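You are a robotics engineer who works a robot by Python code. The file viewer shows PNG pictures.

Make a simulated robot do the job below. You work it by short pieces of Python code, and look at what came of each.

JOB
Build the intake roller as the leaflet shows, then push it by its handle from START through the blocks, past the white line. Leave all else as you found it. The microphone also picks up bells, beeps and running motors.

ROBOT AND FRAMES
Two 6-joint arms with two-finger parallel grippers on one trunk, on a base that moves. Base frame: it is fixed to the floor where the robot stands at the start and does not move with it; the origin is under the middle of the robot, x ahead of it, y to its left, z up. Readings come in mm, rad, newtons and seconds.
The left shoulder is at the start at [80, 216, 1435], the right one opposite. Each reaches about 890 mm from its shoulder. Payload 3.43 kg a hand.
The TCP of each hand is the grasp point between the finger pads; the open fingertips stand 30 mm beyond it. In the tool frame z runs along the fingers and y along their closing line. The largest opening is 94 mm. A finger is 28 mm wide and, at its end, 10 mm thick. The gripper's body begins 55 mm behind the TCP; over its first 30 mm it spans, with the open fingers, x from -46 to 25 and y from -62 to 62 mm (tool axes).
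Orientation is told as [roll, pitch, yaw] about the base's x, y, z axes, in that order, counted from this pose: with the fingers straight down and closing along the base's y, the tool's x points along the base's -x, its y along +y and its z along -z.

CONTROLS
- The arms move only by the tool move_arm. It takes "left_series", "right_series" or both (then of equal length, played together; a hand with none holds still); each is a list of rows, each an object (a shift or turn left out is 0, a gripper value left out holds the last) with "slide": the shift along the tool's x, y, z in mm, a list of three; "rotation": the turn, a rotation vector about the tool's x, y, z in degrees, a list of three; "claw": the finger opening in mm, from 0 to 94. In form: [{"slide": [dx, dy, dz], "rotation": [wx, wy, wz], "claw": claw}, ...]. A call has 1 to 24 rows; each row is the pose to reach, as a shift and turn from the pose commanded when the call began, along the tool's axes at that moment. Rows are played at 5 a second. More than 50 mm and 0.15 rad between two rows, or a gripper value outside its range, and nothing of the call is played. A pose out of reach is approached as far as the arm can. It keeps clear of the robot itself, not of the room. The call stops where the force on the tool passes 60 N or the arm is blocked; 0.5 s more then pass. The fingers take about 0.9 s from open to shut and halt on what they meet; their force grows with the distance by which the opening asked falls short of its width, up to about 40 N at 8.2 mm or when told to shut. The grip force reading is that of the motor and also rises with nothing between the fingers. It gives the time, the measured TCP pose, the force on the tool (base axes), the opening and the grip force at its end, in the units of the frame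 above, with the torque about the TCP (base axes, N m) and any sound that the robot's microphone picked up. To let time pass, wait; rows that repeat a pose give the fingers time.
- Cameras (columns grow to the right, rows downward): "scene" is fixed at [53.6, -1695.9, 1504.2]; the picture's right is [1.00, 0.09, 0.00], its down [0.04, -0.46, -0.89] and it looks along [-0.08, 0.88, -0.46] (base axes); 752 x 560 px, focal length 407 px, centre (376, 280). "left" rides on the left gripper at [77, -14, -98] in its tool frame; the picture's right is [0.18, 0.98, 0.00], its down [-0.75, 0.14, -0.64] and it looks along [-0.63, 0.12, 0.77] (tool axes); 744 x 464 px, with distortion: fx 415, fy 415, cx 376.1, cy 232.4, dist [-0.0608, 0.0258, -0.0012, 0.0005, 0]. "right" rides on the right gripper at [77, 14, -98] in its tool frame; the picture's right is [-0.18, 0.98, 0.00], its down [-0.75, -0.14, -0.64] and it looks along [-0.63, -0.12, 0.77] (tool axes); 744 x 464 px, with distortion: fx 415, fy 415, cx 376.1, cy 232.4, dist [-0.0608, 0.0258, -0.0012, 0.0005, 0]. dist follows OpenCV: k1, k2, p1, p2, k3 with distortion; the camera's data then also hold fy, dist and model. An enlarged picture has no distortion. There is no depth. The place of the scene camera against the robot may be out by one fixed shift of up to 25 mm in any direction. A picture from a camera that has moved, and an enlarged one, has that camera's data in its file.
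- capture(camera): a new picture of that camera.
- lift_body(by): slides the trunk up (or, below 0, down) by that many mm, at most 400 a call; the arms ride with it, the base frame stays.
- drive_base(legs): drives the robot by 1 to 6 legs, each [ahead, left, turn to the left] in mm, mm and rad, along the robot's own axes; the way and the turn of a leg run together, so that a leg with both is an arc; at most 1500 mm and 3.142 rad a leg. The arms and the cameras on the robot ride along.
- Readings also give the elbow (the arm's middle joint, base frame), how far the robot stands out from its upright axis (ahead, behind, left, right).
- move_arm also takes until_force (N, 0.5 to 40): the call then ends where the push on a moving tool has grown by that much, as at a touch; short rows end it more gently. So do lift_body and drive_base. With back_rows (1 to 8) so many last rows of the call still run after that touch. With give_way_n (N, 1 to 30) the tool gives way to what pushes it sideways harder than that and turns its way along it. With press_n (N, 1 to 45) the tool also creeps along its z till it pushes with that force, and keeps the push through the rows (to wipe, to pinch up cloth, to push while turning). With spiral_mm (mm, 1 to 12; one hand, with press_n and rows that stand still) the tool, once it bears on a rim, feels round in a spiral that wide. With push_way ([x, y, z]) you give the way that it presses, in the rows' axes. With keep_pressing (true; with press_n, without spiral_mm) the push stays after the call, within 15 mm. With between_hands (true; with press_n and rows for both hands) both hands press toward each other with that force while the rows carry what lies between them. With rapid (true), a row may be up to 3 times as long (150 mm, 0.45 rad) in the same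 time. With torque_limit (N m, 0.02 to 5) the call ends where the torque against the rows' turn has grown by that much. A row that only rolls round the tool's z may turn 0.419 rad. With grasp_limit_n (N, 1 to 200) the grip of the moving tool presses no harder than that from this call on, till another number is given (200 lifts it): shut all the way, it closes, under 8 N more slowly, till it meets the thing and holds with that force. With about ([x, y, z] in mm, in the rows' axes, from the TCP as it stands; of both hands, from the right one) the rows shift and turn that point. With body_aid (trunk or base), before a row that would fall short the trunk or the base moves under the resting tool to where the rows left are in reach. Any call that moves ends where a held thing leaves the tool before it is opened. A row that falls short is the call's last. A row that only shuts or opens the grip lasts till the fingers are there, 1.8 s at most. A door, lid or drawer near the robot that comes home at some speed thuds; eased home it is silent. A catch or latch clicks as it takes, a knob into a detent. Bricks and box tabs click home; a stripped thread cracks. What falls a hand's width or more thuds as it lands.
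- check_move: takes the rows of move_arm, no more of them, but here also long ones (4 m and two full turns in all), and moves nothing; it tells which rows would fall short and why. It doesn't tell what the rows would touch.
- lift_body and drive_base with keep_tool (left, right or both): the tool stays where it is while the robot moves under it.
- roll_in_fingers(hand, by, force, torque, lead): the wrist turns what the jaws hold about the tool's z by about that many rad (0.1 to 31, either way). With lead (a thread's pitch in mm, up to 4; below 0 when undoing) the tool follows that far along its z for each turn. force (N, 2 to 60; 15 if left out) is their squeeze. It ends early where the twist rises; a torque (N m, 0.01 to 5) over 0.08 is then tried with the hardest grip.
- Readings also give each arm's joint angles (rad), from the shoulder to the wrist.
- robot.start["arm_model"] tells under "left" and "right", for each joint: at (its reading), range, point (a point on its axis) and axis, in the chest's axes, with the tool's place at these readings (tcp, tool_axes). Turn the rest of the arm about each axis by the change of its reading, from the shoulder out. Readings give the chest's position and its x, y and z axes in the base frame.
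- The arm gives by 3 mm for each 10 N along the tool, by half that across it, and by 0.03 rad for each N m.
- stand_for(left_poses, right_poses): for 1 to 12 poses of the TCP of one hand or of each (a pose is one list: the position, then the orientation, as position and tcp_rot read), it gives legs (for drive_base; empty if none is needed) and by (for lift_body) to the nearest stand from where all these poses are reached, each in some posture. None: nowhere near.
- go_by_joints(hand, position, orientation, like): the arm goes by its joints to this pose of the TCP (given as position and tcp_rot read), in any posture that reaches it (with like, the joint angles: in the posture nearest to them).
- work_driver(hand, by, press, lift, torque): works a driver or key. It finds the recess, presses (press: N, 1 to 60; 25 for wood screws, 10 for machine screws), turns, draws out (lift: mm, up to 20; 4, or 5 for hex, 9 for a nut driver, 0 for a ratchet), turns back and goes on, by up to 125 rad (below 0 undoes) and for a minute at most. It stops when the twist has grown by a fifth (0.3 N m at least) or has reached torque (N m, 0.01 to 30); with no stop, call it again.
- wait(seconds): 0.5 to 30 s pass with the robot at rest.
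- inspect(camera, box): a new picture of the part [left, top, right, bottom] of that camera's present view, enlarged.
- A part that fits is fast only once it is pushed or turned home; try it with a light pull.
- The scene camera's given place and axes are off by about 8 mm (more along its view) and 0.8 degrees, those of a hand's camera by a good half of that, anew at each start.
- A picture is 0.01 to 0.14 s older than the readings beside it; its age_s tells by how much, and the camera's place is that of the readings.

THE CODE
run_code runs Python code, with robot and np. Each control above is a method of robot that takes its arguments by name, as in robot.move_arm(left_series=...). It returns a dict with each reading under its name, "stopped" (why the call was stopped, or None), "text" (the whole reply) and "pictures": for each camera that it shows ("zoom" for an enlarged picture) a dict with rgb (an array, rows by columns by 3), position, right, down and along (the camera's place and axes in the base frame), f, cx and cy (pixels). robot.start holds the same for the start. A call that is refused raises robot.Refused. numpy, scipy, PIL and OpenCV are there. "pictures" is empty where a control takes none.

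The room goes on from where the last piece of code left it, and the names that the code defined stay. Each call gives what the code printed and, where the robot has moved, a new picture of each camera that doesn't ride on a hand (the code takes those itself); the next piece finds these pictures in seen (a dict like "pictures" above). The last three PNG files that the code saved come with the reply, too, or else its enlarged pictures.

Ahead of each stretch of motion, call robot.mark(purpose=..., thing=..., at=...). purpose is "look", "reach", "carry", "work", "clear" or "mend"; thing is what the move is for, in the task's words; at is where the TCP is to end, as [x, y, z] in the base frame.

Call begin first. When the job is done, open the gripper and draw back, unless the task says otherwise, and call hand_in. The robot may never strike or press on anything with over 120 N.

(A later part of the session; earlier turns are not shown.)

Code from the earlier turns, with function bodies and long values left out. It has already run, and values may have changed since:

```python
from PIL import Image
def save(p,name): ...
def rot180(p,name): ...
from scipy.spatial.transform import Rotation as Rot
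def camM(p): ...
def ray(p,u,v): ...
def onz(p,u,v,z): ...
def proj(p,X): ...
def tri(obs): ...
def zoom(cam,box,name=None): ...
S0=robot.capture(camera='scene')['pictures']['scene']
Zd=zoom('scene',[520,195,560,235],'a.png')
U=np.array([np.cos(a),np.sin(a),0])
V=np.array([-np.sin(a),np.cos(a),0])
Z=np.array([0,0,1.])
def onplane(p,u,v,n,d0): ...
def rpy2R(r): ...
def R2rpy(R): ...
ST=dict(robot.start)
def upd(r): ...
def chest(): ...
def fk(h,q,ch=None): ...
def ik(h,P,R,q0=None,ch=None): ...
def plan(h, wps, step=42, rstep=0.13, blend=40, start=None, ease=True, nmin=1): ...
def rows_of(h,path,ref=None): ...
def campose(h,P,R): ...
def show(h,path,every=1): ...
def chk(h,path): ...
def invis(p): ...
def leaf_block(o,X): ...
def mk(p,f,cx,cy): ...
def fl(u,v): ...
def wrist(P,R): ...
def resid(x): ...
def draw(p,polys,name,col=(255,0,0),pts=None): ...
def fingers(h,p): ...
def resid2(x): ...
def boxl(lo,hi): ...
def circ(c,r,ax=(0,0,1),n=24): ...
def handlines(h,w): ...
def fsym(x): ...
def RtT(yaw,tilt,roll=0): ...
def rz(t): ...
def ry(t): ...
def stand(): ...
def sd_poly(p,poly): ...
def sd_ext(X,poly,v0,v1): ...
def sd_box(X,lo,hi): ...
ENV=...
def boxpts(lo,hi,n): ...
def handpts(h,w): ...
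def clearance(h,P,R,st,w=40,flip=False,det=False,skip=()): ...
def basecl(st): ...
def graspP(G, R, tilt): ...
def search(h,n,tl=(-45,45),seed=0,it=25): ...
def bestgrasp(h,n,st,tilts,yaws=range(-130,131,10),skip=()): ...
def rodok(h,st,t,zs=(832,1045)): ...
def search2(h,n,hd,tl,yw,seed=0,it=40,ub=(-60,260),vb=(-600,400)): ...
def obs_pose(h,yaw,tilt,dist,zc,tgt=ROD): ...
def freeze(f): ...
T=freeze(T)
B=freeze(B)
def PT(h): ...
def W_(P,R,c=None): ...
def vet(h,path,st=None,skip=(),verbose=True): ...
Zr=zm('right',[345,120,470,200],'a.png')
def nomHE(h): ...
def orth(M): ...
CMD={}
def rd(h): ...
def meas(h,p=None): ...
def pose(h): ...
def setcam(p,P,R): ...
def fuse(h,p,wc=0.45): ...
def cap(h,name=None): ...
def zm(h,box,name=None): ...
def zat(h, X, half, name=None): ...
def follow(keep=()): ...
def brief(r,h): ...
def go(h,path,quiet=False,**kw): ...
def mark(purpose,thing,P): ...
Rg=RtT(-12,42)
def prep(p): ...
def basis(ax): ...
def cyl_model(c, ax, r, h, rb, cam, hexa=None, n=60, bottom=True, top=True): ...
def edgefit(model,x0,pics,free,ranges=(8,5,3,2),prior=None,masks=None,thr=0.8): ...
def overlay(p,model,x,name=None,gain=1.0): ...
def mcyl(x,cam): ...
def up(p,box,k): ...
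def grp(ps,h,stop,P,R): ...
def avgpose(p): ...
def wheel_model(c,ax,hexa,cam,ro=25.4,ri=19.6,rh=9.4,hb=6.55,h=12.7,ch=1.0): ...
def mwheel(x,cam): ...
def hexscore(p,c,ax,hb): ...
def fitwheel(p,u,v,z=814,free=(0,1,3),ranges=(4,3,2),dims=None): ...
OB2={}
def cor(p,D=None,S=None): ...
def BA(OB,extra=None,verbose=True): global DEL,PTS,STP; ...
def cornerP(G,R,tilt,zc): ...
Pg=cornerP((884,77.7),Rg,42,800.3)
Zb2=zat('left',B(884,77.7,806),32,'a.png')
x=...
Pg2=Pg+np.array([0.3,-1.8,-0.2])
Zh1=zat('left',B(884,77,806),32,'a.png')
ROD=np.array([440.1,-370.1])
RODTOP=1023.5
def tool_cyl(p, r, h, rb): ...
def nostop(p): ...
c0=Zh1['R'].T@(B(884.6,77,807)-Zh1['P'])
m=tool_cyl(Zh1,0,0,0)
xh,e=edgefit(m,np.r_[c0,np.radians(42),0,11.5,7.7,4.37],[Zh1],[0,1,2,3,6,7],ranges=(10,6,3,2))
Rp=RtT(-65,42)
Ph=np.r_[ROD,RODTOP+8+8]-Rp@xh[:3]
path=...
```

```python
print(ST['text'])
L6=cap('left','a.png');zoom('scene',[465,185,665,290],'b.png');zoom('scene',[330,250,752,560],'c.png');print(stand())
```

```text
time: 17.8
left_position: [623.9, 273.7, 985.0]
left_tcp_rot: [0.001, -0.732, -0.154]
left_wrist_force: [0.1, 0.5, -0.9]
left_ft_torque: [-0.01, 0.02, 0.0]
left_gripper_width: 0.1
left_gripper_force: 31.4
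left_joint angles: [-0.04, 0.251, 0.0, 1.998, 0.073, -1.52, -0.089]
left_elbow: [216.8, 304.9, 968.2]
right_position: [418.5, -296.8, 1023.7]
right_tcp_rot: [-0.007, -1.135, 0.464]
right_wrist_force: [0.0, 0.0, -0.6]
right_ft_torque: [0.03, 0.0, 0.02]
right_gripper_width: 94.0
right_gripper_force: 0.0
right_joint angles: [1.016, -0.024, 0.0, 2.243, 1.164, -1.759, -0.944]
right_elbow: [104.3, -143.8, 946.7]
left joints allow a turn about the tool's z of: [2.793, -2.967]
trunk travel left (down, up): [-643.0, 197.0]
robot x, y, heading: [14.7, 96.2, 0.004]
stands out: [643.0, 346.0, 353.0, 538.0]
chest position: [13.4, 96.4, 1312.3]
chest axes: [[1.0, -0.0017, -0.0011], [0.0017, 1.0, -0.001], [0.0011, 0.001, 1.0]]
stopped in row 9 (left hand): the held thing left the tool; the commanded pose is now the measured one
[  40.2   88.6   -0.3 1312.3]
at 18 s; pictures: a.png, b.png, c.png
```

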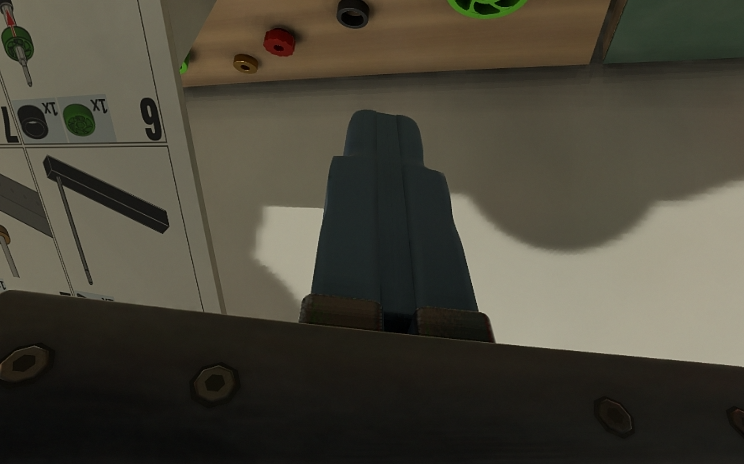

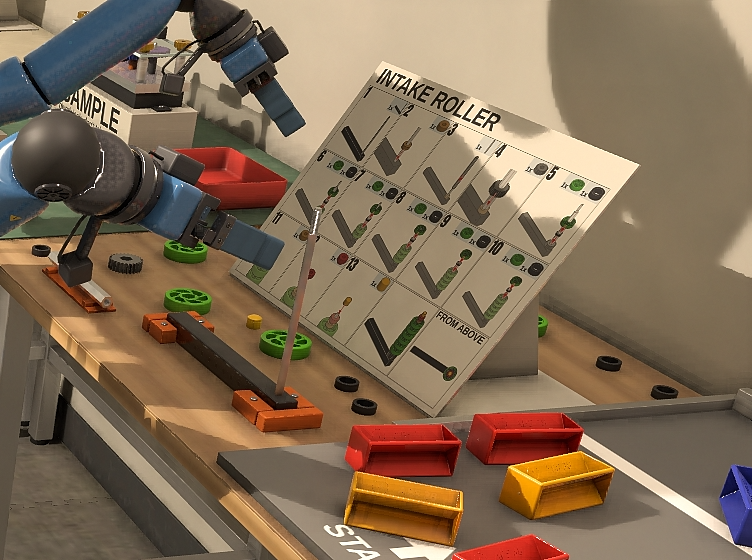

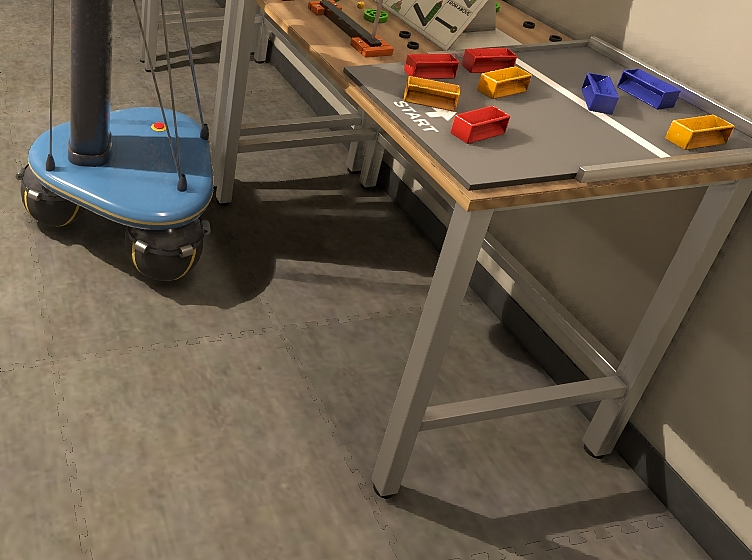

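```python
zoom('scene',[495,205,565,257],'a.png');zoom('scene',[430,290,580,400],'b.png');p=zm('left',[150,0,620,130],'c.png')
```

```text
at 18 s; pictures: a.png, b.png, c.png
```

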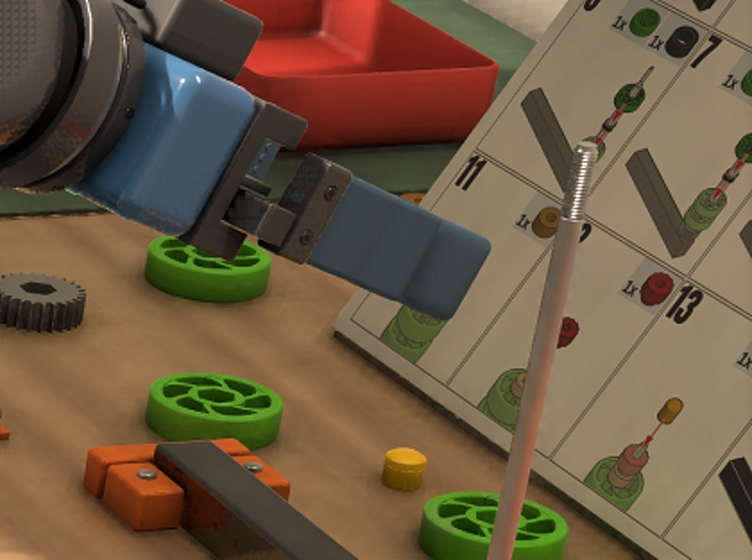

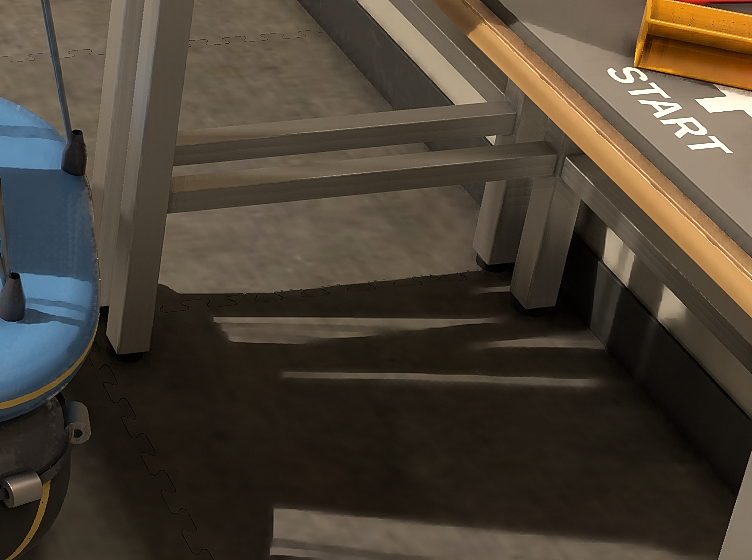

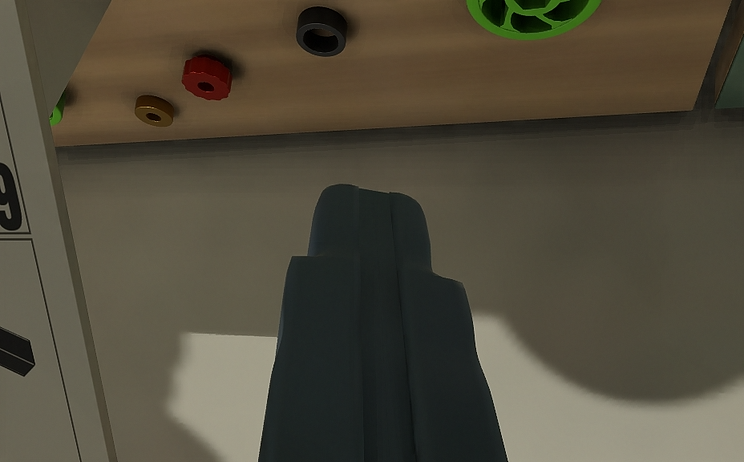

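```python
p=zoom('scene',[524,216,544,231],'a.png')
print(T(onz(cor(S0),533.3,223.4,807)))
```

```text
[716.3 152.4 807. ]
at 18 s; pictures: a.png
```

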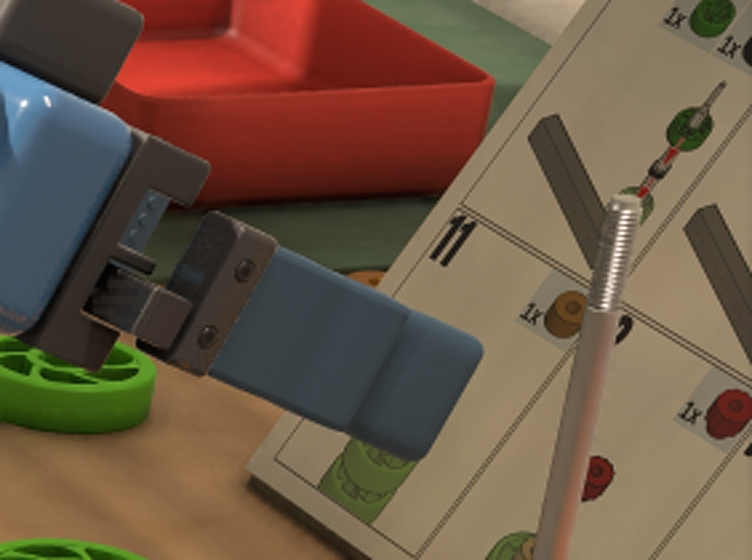

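```python
ZT=799.5
def tipP(G,R,tilt,zc,xg=None):
    # part centre G under tool x=xg on the tip edge; lowest finger corner at height zc
    t=np.radians(tilt);sg=np.sign(tilt);xg=sg*min(6,abs(tilt)*0.6) if xg is None else xg
    P=np.array([G[0],G[1],0.])-R@np.array([xg,0,26.]);P[2]=zc+30*np.cos(t)+13.7*abs(np.sin(t));return P
stA=stand()
for t in(6,8,10,12,14):
    for y in(-95,-65,-35):
        R=RtT(y,t);o=[clearance('left',tipP(ROD,R,t,z),R,stA,30,det=True,skip=('rod',)) for z in(945,1040)];print(t,y,[(round(k[0][3],2),round(k[0][5],2),round(k[2])) for k in o],end=' | ')
    print()
TI=12
Rg=RtT(-35,TI);Ppre=tipP((716,152),Rg,TI,835)
path=plan('left',[W_(Ppre+np.array([-8,-10,45]),RtT(-33,20),44),W_(Ppre,Rg,44)])
vet('left',path)
if 'every row' in chk('left',path):
    mark('mend','first brown bushing',B(*Ppre));go('left',path)
    L7=cap('left','a.png');Zb1=zat('left',B(716,152,806),45,'b.png')
```

```text
6 -95 [(np.float64(0.22), np.float64(-1.4), 7), (np.float64(0.51), np.float64(-1.69), 0)] | 6 -65 [(np.float64(0.22), np.float64(-1.39), 4), (np.float64(0.55), np.float64(-1.71), 0)] | 6 -35 [(np.float64(0.22), np.float64(-1.41), 8), (np.float64(0.49), np.float64(-1.69), 0)] | 
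8 -95 [(np.float64(0.34), np.float64(-1.43), 1), (np.float64(0.61), np.float64(-1.72), 0)] | 8 -65 [(np.float64(0.44), np.float64(-1.47), 0), (np.float64(0.66), np.float64(-1.72), 0)] | 8 -35 [(np.float64(0.22), np.float64(-1.38), 2), (np.float64(0.59), np.float64(-1.71), 0)] | 
10 -95 [(np.float64(0.51), np.float64(-1.49), 0), (np.float64(0.69), np.float64(-1.73), 0)] | 10 -65 [(np.float64(0.58), np.float64(-1.5), 0), (np.float64(0.74), np.float64(-1.73), 0)] | 10 -35 [(np.float64(0.47), np.float64(-1.48), 0), (np.float64(0.67), np.float64(-1.73), 0)] | 
12 -95 [(np.float64(0.62), np.float64(-1.51), 0), (np.float64(0.77), np.float64(-1.74), 0)] | 12 -65 [(np.float64(0.68), np.float64(-1.52), 0), (np.float64(0.82), np.float64(-1.74), 0)] | 12 -35 [(np.float64(0.59), np.float64(-1.51), 0), (np.float64(0.75), np.float64(-1.74), 0)] | 
14 -95 [(np.float64(0.71), np.float64(-1.53), 0), (np.float64(0.84), np.float64(-1.74), 0)] | 14 -65 [(np.float64(0.77), np.float64(-1.53), 0), (np.float64(0.9), np.float64(-1.74), 0)] | 14 -35 [(np.float64(0.67), np.float64(-1.52), 0), (np.float64(0.82), np.float64(-1.74), 0)] | 
left 6 rows; joint margin 0.31 (3, '[ 0.09  0.41  1.63  0.13 -1.7  -0.34]') reach viol 0 {'nb': (22, 5)}
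every row is in reach
chest moved [-1.8 -1.4 -2.1]
left t 20.6 stop None | meas [716.7 150.  866.9] meas-cmd [ 0.3 -1.8 -0.3] [0.3 0.1 0.2] F [ 1.1  0.4 -0.5] w 44.1 gf 0.2
at 21 s; pictures: scene, a.png, b.png
```

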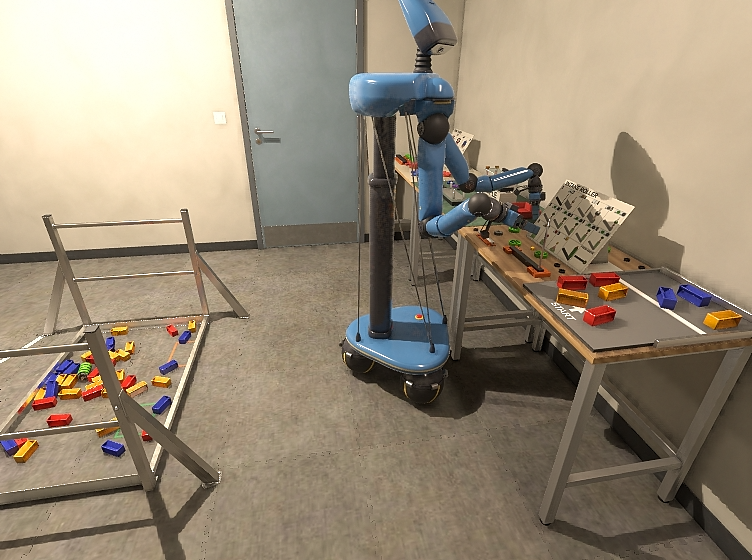

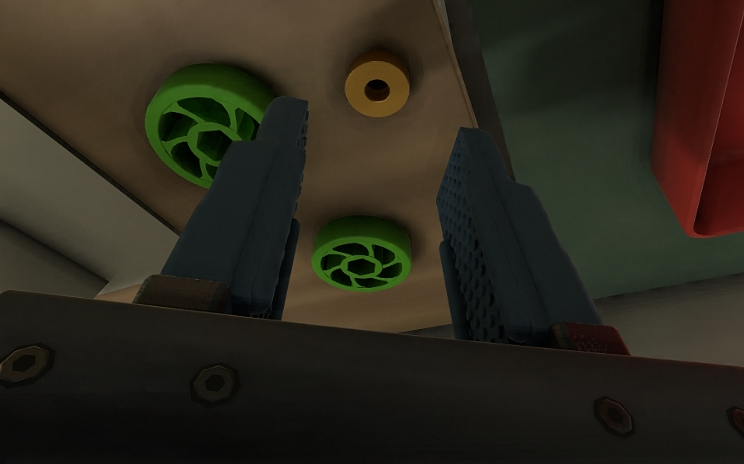

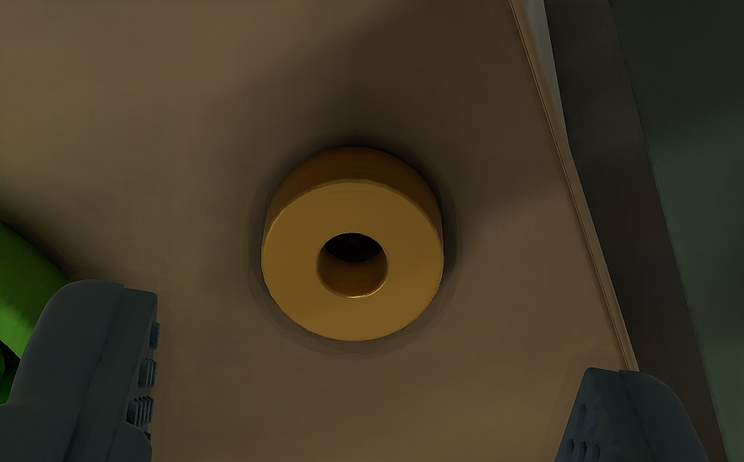

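```python
def fitcyl(p,u,v,z,dims,free=(0,1,2),ranges=(8,5,3,2)):
    return edgefit(mcyl,np.r_[T(onz(cor(p),u,v,z)),dims],[p],free,ranges=ranges)
x,e=fitcyl(Zb1,353,263,807.5,[11.5,7.7,4.35],(0,1,2,4,5));print(np.round(x,2).tolist(),e)
x2,e=fitcyl(Zb1,353,263,807.5,[11.5,7.7,4.35],(0,1,3,4,5));print(np.round(x2,2).tolist(),e)
def bias(p): return T(p['cmd'][0]-p['P'])
bi=bias(Zb1);print('bias',bi)
Pg=tipP(x[:2],Rg,TI,x[2]-8.0-0.3)+bi
path=plan('left',[W_(Pg+np.array([0,0,12]),Rg,36),W_(Pg,Rg,36)],step=16,blend=8)
mark('mend','first brown bushing',B(*Pg));go('left',path)
Zb2=zat('left',B(*x[:3]),32,'a.png');x3,e=edgefit(mcyl,x,[Zb2],(0,1,2),ranges=(14,8,4,2));print(x3,e,'corner',T(Zb2['P']+Zb2['R']@[13.7,0,30]))
```

```text
[718.57, 147.0, 806.79, 11.5, 7.33, 4.46] 0.2698116675368774
[718.15, 147.21, 807.5, 11.44, 7.29, 4.43] 0.26981331988960294
bias [-0.2  1.5  0.3]
left t 21.9 stop None | meas [718.1 146.6 831.7] meas-cmd [-0.6 -1.6  0.7] [0.2 0.1 0.2] F [-1.3  0.3  2.4] w 36.0 gf 0.6
[718.3 147.1 806.6  11.5   7.3   4.5] 0.43117844417016066 corner [712.6 151.4 799. ]
at 22 s; pictures: scene, a.png
```

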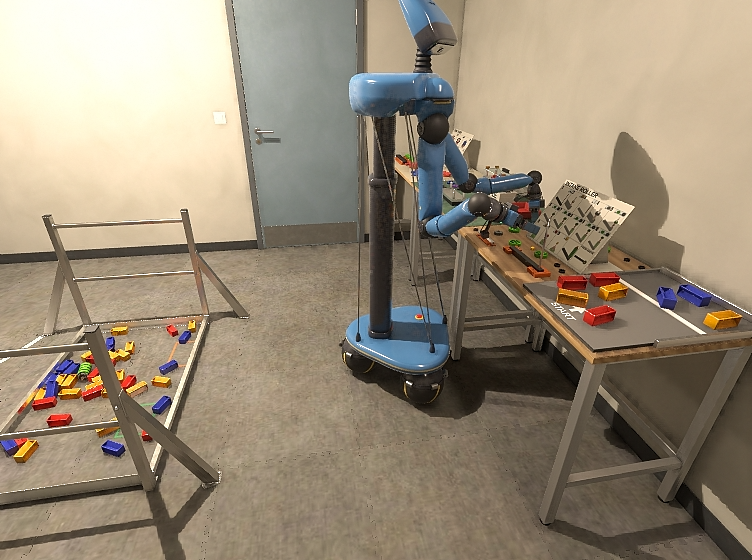

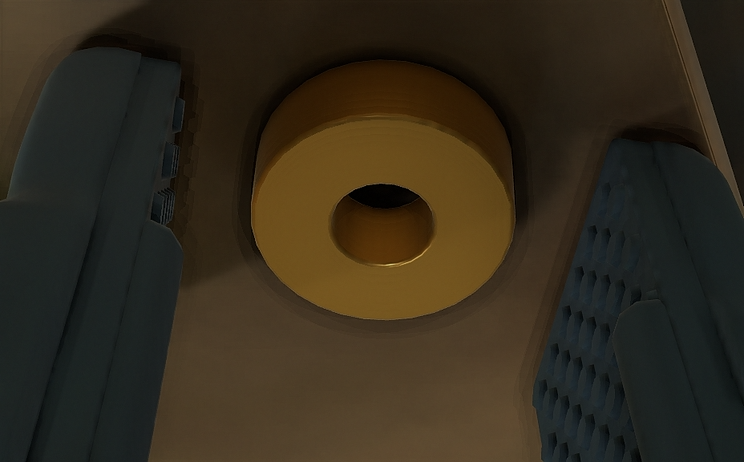

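```python
Pg2=Pg+np.array([0,0,0.6])
r=go('left',[W_(Pg2,Rg,30),W_(Pg2,Rg,0),W_(Pg2,Rg,0)],grasp_limit_n=20)
def held(h,c,tilt,dims,name=None,half=32,free=(0,1,2,3,4),ranges=(10,6,3,2)):
    P,R=CMD[h];p=zat(h,P+R@np.array(c),half);m=tool_cyl(p,0,0,0)
    x,e=edgefit(m,np.r_[c,np.radians(tilt),0,dims],[p],free,ranges=ranges)
    print('in tool',np.round(x[:3],2).tolist(),'lean',np.round(np.degrees(x[3:5]),1).tolist(),np.round(x[5:],2).tolist(),'err',round(e,2))
    if name: overlay(p,m,x,name,1.6)
    return x,p
c0=Zb2['R'].T@(B(*x3[:3])-Zb2['P'])
BUSH=[11.5,7.4,4.45]
xh,p=held('left',c0,TI,BUSH,'a.png')
Pu=Pg2+np.array([-4,-2,25]);mark('carry','first brown bushing',B(*Pu));go('left',plan('left',[W_(Pu,Rg)],step=14))
xh,p=held('left',xh[:3],TI,BUSH,'b.png')
```

```text
left t 23.4 stop None | meas [717.5 146.8 832.4] meas-cmd [-1.2 -1.4  0.8] [ 0.1 -0.1  0.1] F [-0.9 -1.1  2.5] w 22.3 gf 19.0
in tool [5.09, -0.23, 24.2] lean [11.8, 0.3] [11.5, 7.4, 4.45] err 0.47
left t 24.5 stop None | meas [714.3 144.1 856.5] meas-cmd [-0.4 -2.1 -0.1] [ 0.1 -0.2  0.1] F [ 0.  -0.2 -0.4] w 22.3 gf 18.7
in tool [5.19, -0.22, 23.63] lean [13.9, 1.6] [11.5, 7.4, 4.45] err 0.63
at 25 s; pictures: scene, a.png, b.png
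```

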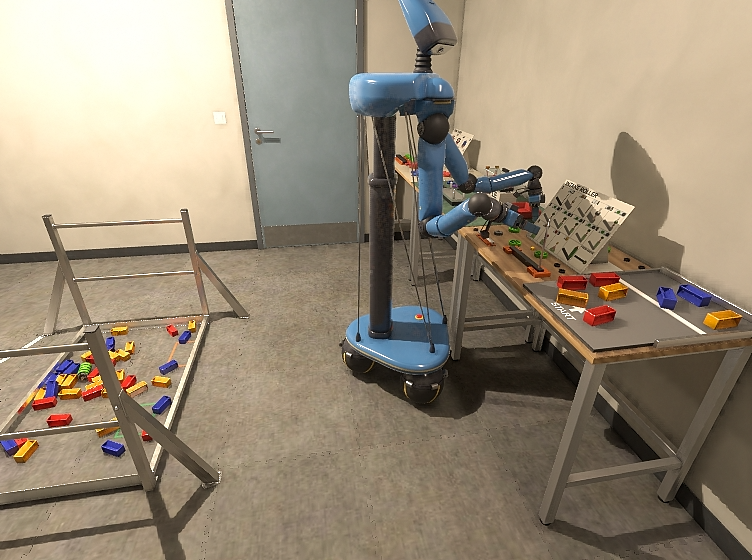

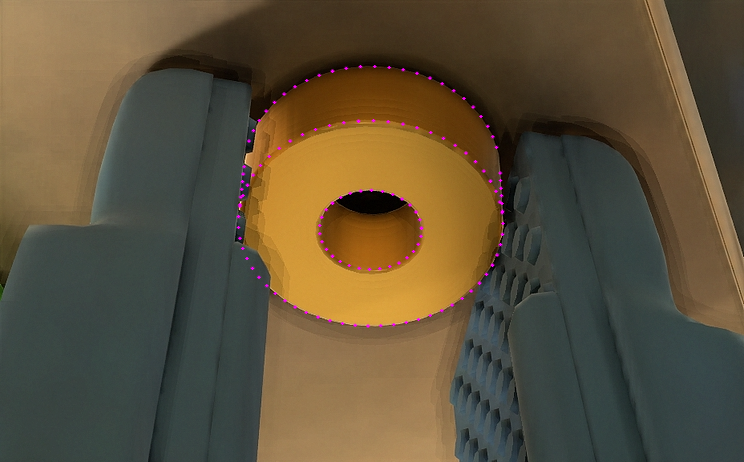

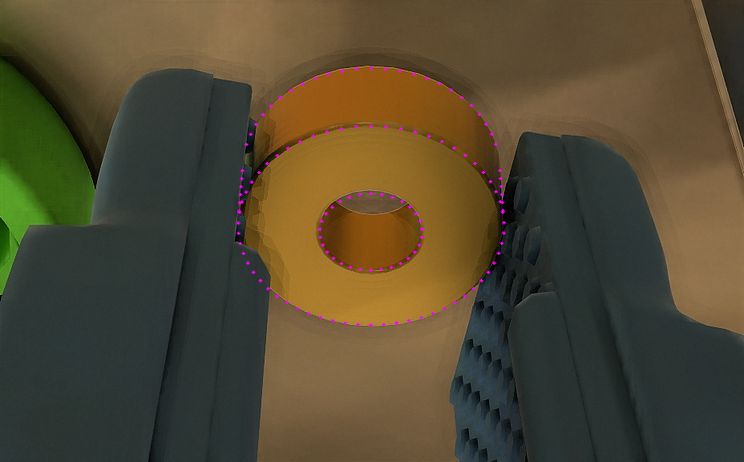

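```python
r=upd(robot.wait(seconds=1.0));brief(r,'left')
xh2,p2=held('left',xh[:3],14,BUSH,None)
Image.fromarray(np.clip(np.asarray(p2['rgb'])*1.6,0,255).astype(np.uint8)).save('a.png')
Image.fromarray(np.clip(128+3*(np.asarray(p2['rgb']).astype(int)-np.asarray(p['rgb']).astype(int)),0,255).astype(np.uint8)).save('b.png')
```

```text
left t 25.5 stop None | meas [714.3 144.2 856.3] meas-cmd [-0.4 -2.  -0.3] [ 0.1 -0.2  0.1] F [ 0.1 -0.6  0.1] w 22.3 gf 18.5
in tool [5.18, -0.22, 23.65] lean [13.9, 1.6] [11.5, 7.4, 4.45] err 0.68
at 26 s; pictures: scene, a.png, b.png
```

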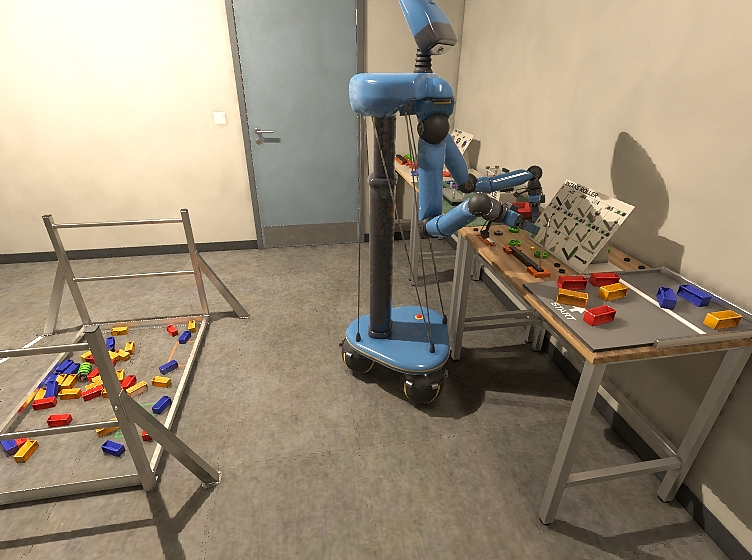

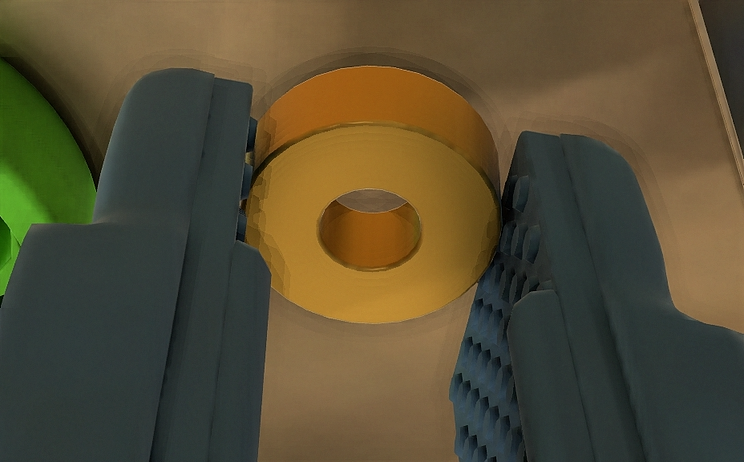

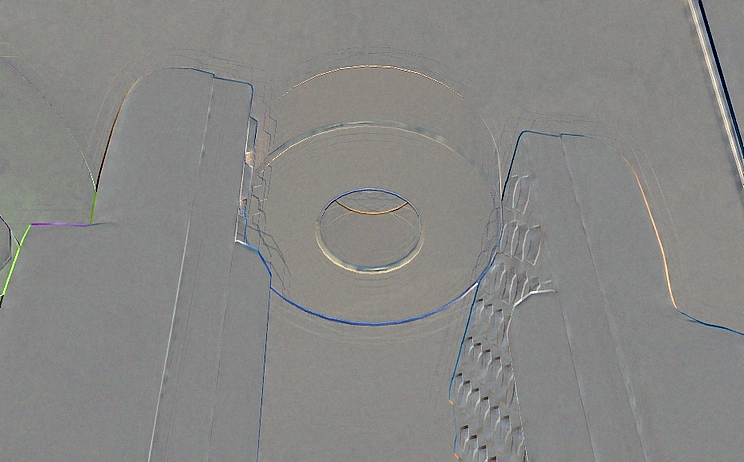

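```python
Rp=RtT(-65,14);Ph=np.r_[ROD,RODTOP+8+7]-Rp@xh2[:3]
path=plan('left',[W_(np.array([640,125,950]),RtT(-40,14)),W_(np.array([510,-60,1055]),RtT(-52,16)),W_(Ph+np.array([-4,22,16]),Rp),W_(Ph,Rp)],blend=60,step=38)
vet('left',path)
if 'every row' in chk('left',path[:24]):
    mark('carry','first brown bushing',B(*Ph));r=go('left',path)
    if not r['stopped']:
        xh,Za1=held('left',xh2[:3],14,BUSH,'a.png');Zr1=zat('right',B(*ROD,RODTOP+6),32,'b.png');Zs1=zat('scene',B(*ROD,RODTOP+6),60,'c.png')
```

```text
left 20 rows; joint margin -0.24 (10, '[-0.51  0.52  2.    0.04 -2.25 -0.09]') reach viol 0 {'rod': (42, 19)}
left hand would fall short: row 5, 6, 7, 8, 9, 10, 11, 12, 13, 14, 15, 16, 17, 18, 19 (row 5: joint 5 at its end (1 is at the shoulder); short by 22.0 mm and 0.017 rad; another posture of the arm reaches the last pose; with body_aid the robot looks for a place from which the rows are in reach)
at 26 s; pictures: scene
```

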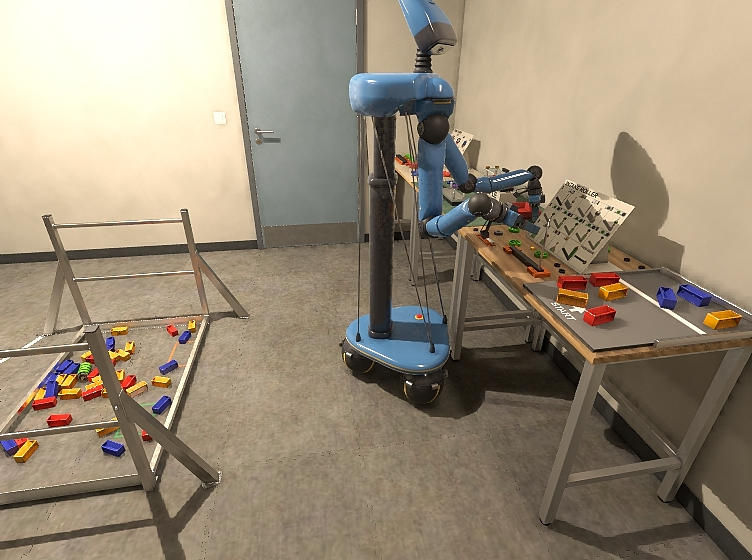

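```python
path=plan('left',[W_(np.array([645,110,910]),RtT(-40,18)),W_(np.array([550,-70,975]),RtT(-52,25)),W_(Ph+np.array([12,60,14]),RtT(-63,18)),W_(Ph,Rp)],blend=70,step=38)
vet('left',path)
if 'every row' in chk('left',path[:24]):
    mark('carry','first brown bushing',B(*Ph));r=go('left',path)
    if not r['stopped']:
        xh,Za1=held('left',xh2[:3],14,BUSH,'a.png');Zr1=zat('right',B(*ROD,RODTOP+6),32,'b.png');Zs1=zat('scene',B(*ROD,RODTOP+6),60,'c.png')
```

```text
left 19 rows; joint margin 0.06 (13, '[-0.72  0.67  1.63  0.   -1.95 -0.02]') reach viol 0 {'rod': (42, 18)}
every row is in reach
left t 29.8 stop None | meas [ 442.  -373.4 1061.7] meas-cmd [ 2. -4. -1.] [0.  0.1 0.2] F [-0.6  0.4 -0.5] w 22.3 gf 18.8
in tool [5.17, -0.27, 23.57] lean [13.9, 1.3] [11.5, 7.4, 4.45] err 0.71
at 30 s; pictures: scene, a.png, b.png, c.png
```

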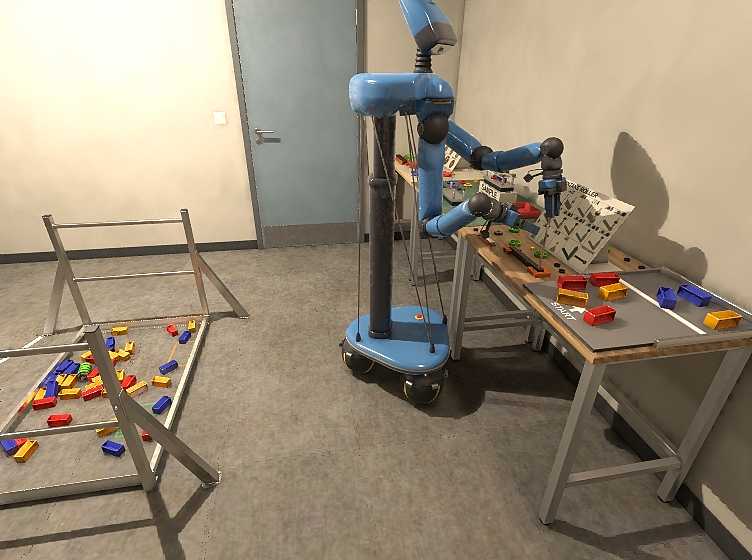

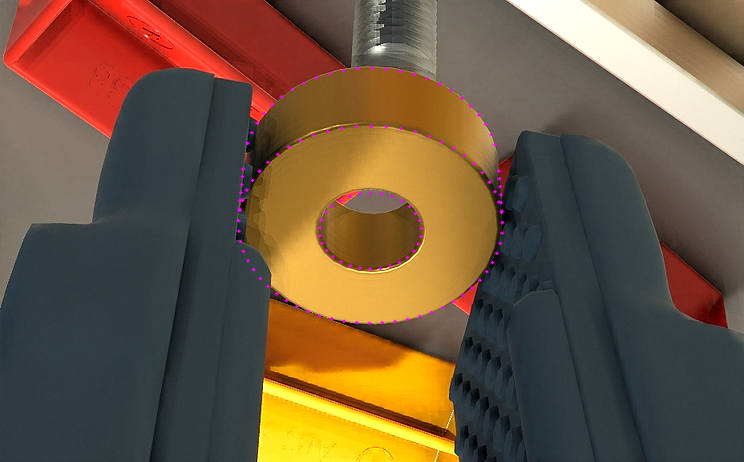

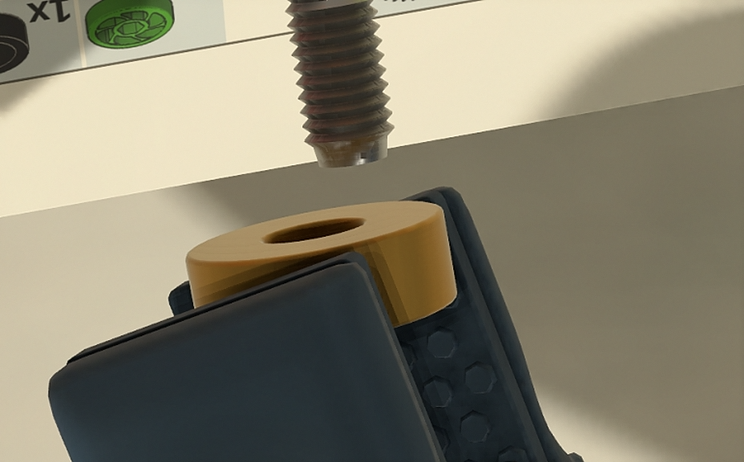

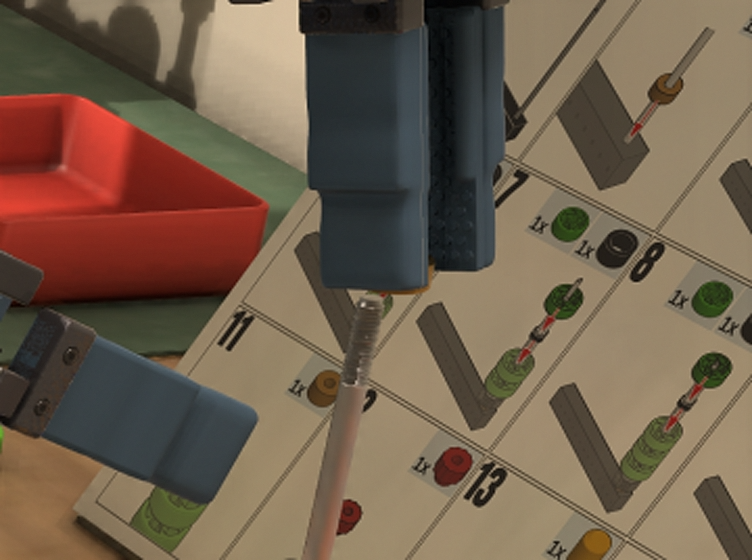

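```python
def latline(p,uv_part,uv_rod,Xrod):
    # returns (n, d): part - rod offset along the horizontal normal n is d (bench frame), and the height difference
    q=cor(p);o,d1=ray(q,*uv_part);_,d2=ray(q,*uv_rod);o,d1,d2=T(o),T(d1),T(d2)
    D=np.linalg.norm(np.array(Xrod[:2])-o[:2]);h1,h2=np.linalg.norm(d1[:2]),np.linalg.norm(d2[:2]);a1,a2=d1[:2]/h1,d2[:2]/h2
    n=np.array([-a2[1],a2[0]]);return n,D*(a1@n),D*(d1[2]/h1-d2[2]/h2)
def solve2(*ls):
    return np.linalg.lstsq(np.array([l[0] for l in ls]),np.array([l[1] for l in ls]),rcond=None)[0]
def rod_model(x,cam,z0,z1,r):
    c=B(x[0],x[1],0);w=cam-c;w[2]=0;dd=np.linalg.norm(w);w/=dd;n=np.cross(Z,w);Ps=[]
    for sg in(1,-1):
        for z in np.linspace(z0,z1,14): Ps.append(c+Z*z+r*(sg*n*np.sqrt(1-(r/dd)**2)+w*r/dd))
    return np.array(Ps),np.tile(Z,(len(Ps),1))
lr=latline(Zr1,(315,231),(352,160),ROD)
uvp=proj(cor(Za1),Za1['P']+Za1['R']@xh[:3])
ll=latline(Za1,uvp,(395,30),ROD);print(lr,ll);off=solve2(lr,ll);print('part-rod',off)
print('by poses',T(Za1['P']+Za1['R']@xh[:3])-np.r_[ROD,RODTOP],'rod in left px',proj(cor(Za1),[B(*ROD,RODTOP-5),B(*ROD,RODTOP-10)]))
# lean of the bushing as the right camera sees it
def mfree(x,cam): return cyl_model(B(*x[:3]),-(Z+x[3]*U+x[4]*V),x[5],x[6],x[7],cam,bottom=False)
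o,d_=ray(cor(Zr1),315,231);X=T(o+d_*np.linalg.norm(B(*ROD,RODTOP+7)-o))
xf,e=edgefit(mfree,np.r_[X,0,0,BUSH],[Zr1],(0,1,2,3,4),ranges=(10,6,3,2));print(xf[:3],np.degrees(xf[3:5]),e);overlay(Zr1,mfree,xf,'a.png');None
```

```text
(array([-0.1,  1. ]), np.float64(-4.042157539080157), np.float64(5.613662496518614)) (array([0.8, 0.6]), np.float64(-1.5406891015125017), np.float64(27.310600298173522))
part-rod [ 0.9 -4. ]
by poses [ 2.6 -4.3 13.7] rod in left px [[380.2  50.6]
 [381.6  17.9]]
[ 444.9 -374.  1029.5] [-0.7  1.7] 0.3822444997416592
at 30 s; pictures: a.png
```

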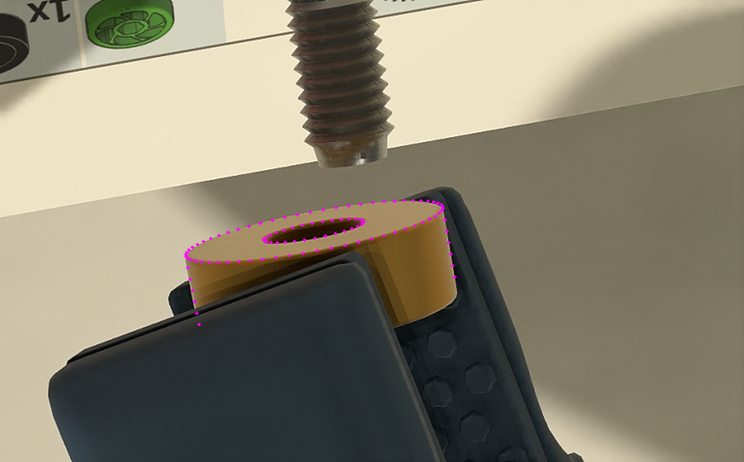

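```python
def shift(h,d,Rn=None,about=None):
    P,R=PT(h);Rn=R if Rn is None else Rn;ab=np.zeros(3) if about is None else np.array(about)
    return P+R@ab+np.array(d,float)-Rn@ab,Rn
cb=xh[:3]+7.4*np.array([np.sin(xh[3]),0,np.cos(xh[3])])
Pn,Rn=shift('left',[-0.9,4.0,-3.6],RtT(-65,12.5),cb)
mark('carry','first brown bushing',B(*Pn));go('left',plan('left',[W_(Pn,Rn)],nmin=2))
xh,Za1=held('left',xh[:3],14,BUSH);Zr1=zat('right',B(*ROD,RODTOP+3),24,'b.png');Za2=zat('left',B(*ROD,RODTOP-8),32,'a.png')
```

```text
left t 30.4 stop None | meas [ 440.1 -368.8 1058.3] meas-cmd [ 0.6 -2.6 -0.8] [-0.1 -0.3  0.1] F [ 0.6 -0.5 -0.7] w 22.3 gf 19.1
in tool [5.09, -0.26, 23.81] lean [13.6, 1.0] [11.5, 7.4, 4.45] err 0.77
at 30 s; pictures: scene, b.png, a.png
```

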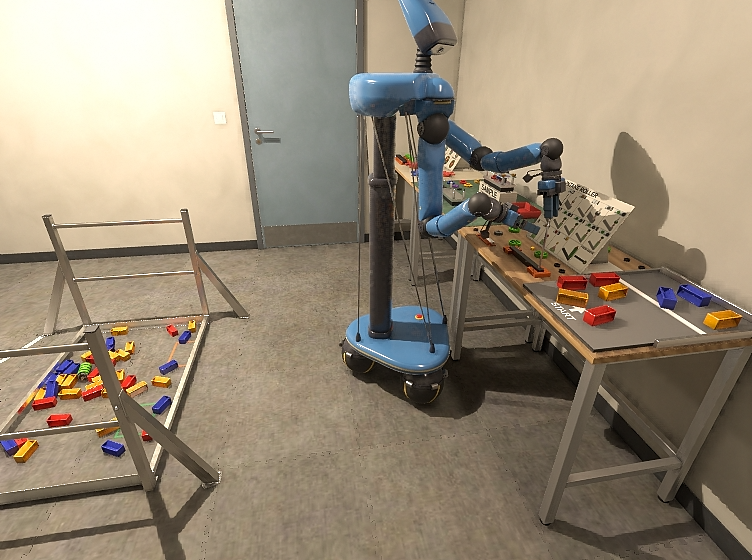

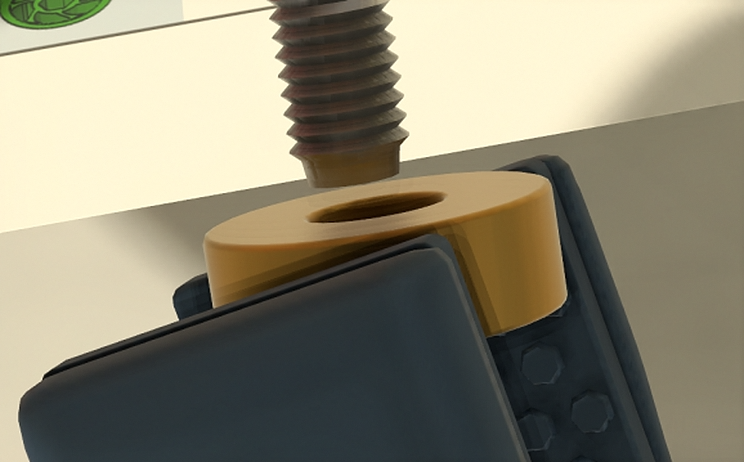

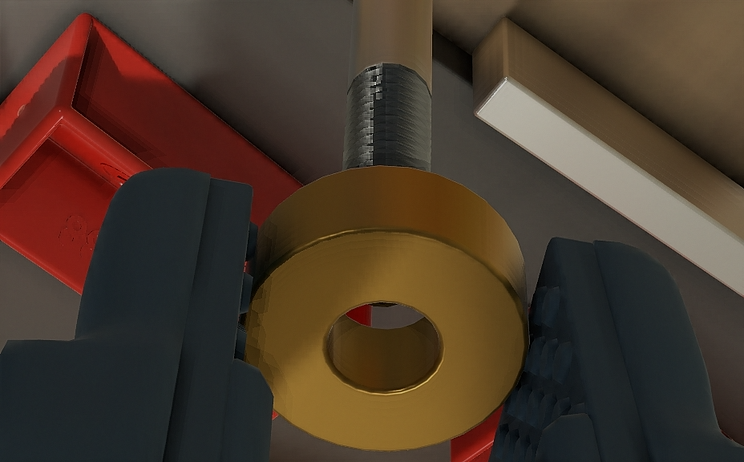

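```python
lr=latline(Zr1,(377,207),(355,178),ROD);ll=latline(Za2,proj(cor(Za2),Za2['P']+Za2['R']@cb),(388,130),ROD);off=solve2(lr,ll);print(lr,ll,off)
P0_,Rn=shift('left',[-off[0]*.8,-off[1]*.8,-1])
path=[W_(P0_+np.array([0,0,-z]),Rn,0) for z in(0,1.5,3.5,6,9,13,17)]
mark('carry','first brown bushing',B(*(P0_-[0,0,84])));r=go('left',path,until_force=6)
Zr1=zat('right',B(*ROD,RODTOP-8),32,'b.png');Za2=zat('left',B(*ROD,RODTOP-8),32,'a.png')
```

```text
(array([-0.1,  1. ]), np.float64(1.1369719477291425), np.float64(2.0847911682438056)) (array([0.8, 0.6]), np.float64(0.2917840438552224), np.float64(22.04050343627231)) [-0.4  1.1]
left t 32.2 stop None | meas [ 441.5 -370.1 1041. ] meas-cmd [ 1.8 -3.1 -0.1] [-0.2 -0.3  0.1] F [-0.6  0.7 -0.1] w 22.3 gf 18.6
at 32 s; pictures: scene, b.png, a.png
```

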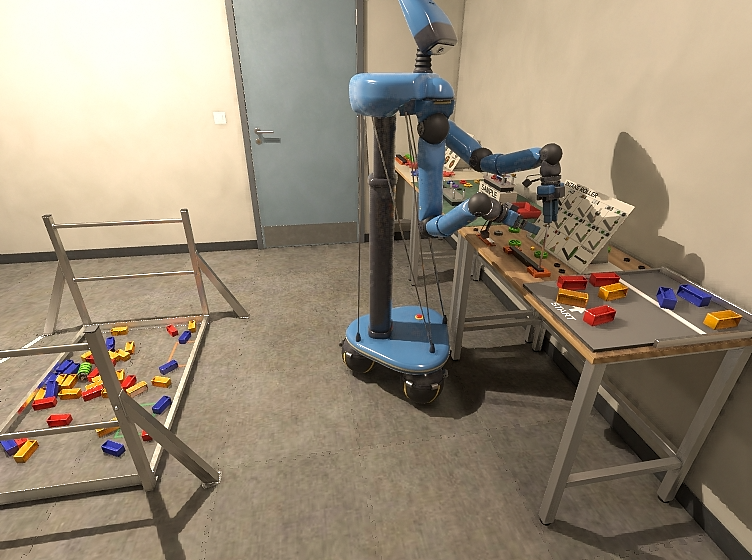

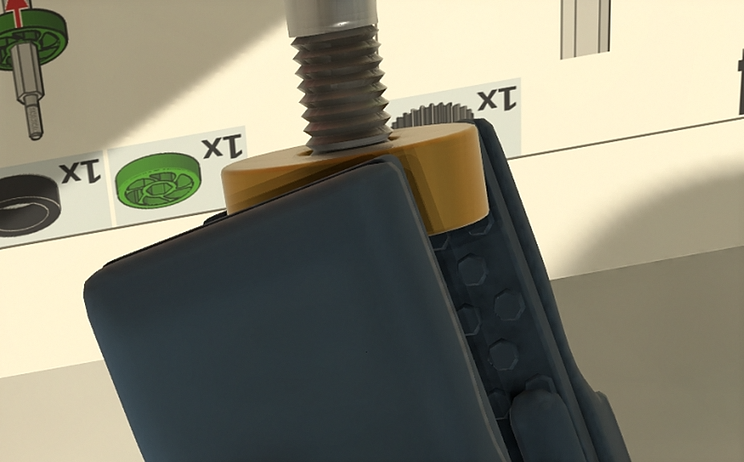

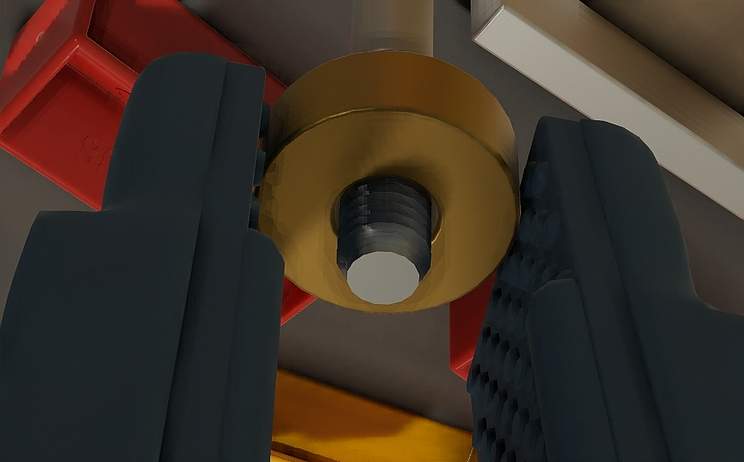

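```python
OB2['rodtop']=[(Zr,381,347),(Zd,510,328),(Za2,383,277)];Za2['stop']='L9'
print('rodtop',T(tri([(cor(p),u,v) for p,u,v in OB2['rodtop']])[0]))
Pd,Rn=shift('left',[0,0,-64])
r=go('left',plan('left',[W_(Pd,Rn,0)],step=16))
if not r['stopped']:
    mark('clear','first brown bushing',B(*Pd))
    r=go('left',[W_(Pd,Rn,44)])
    Rtu=RtT(-90,6);Ptu=np.array([381,-55,885.])
    path=plan('left',[W_(Pd+np.array([-18,75,14]),RtT(-70,14),44),W_(np.array([390,-140,925]),RtT(-84,12),44),W_(Ptu,Rtu,44)],blend=50)
    vet('left',path);chk('left',path)
zoom('scene',[505,235,565,285],'a.png');None
```

```text
rodtop [ 440.7 -369.6 1023.4]
left t 33.7 stop None | meas [ 441.  -370.1  976.4] meas-cmd [ 1.3 -3.1 -0.7] [-0.1 -0.2  0.1] F [-1.7  0.8  0.1] w 22.3 gf 18.7
left t 34.8 stop None | meas [ 441.9 -370.5  976.9] meas-cmd [ 2.1 -3.5 -0.2] [-0.2 -0.3  0.2] F [-0.3  0.1  1.1] w 43.9 gf 0.0
left 10 rows; joint margin -0.03 (9, '[-0.69  0.11  2.01  0.07 -2.03 -0.56]') reach viol 0 {'rod': (17, 0)}
left hand would fall short: row 10 (row 10: joint 5 at its end (1 is at the shoulder); short by 12.0 mm and 0.035 rad; the last pose is in reach with the trunk moved by 50.0 mm; with body_aid the robot looks for a place from which the rows are in reach)
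at 35 s; pictures: scene, a.png
```

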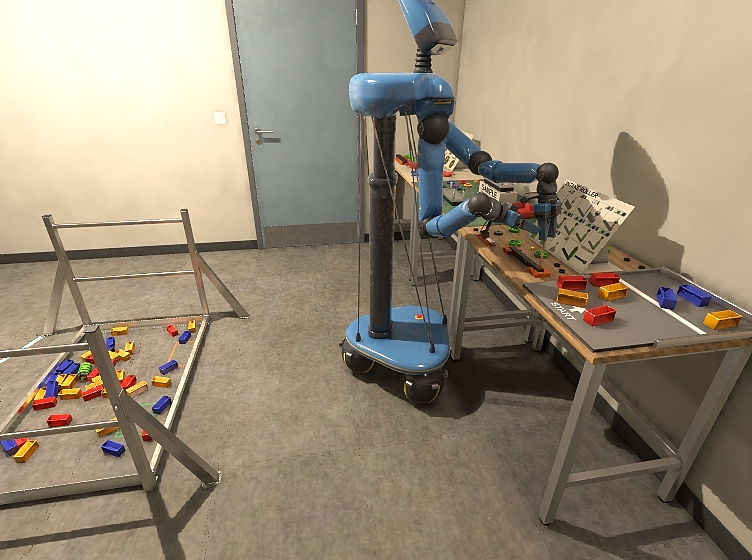

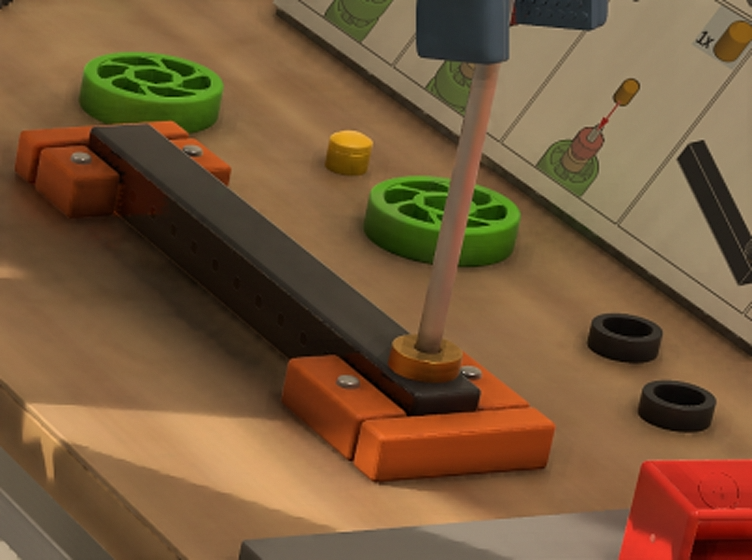

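```python
Rtu=RtT(-90,10);Ptu=np.array([381,-55,880.])
path=plan('left',[W_(Pd+np.array([-18,75,14]),RtT(-70,14),44),W_(np.array([390,-140,920]),RtT(-84,14),44),W_(Ptu,Rtu,44)],blend=50)
vet('left',path)
if 'every row' in chk('left',path):
    mark('reach','hex tube',B(*Ptu));go('left',path)
    L10=cap('left','a.png');Zt1=zat('left',B(381,-65,817),75,'b.png');Zt2=zat('scene',B(381,-20,817),90,'c.png')
```

```text
left 10 rows; joint margin 0.05 (8, '[-0.68  0.1   2.02  0.11 -1.96 -0.53]') reach viol 0 {'rod': (17, 0)}
every row is in reach
left t 37.2 stop None | meas [381.4 -58.1 879.5] meas-cmd [ 0.4 -3.1 -0.5] [-0.1  0.1  0.4] F [ 0.4 -0.2 -0.5] w 43.9 gf 0.1
at 37 s; pictures: scene, a.png, b.png, c.png
```

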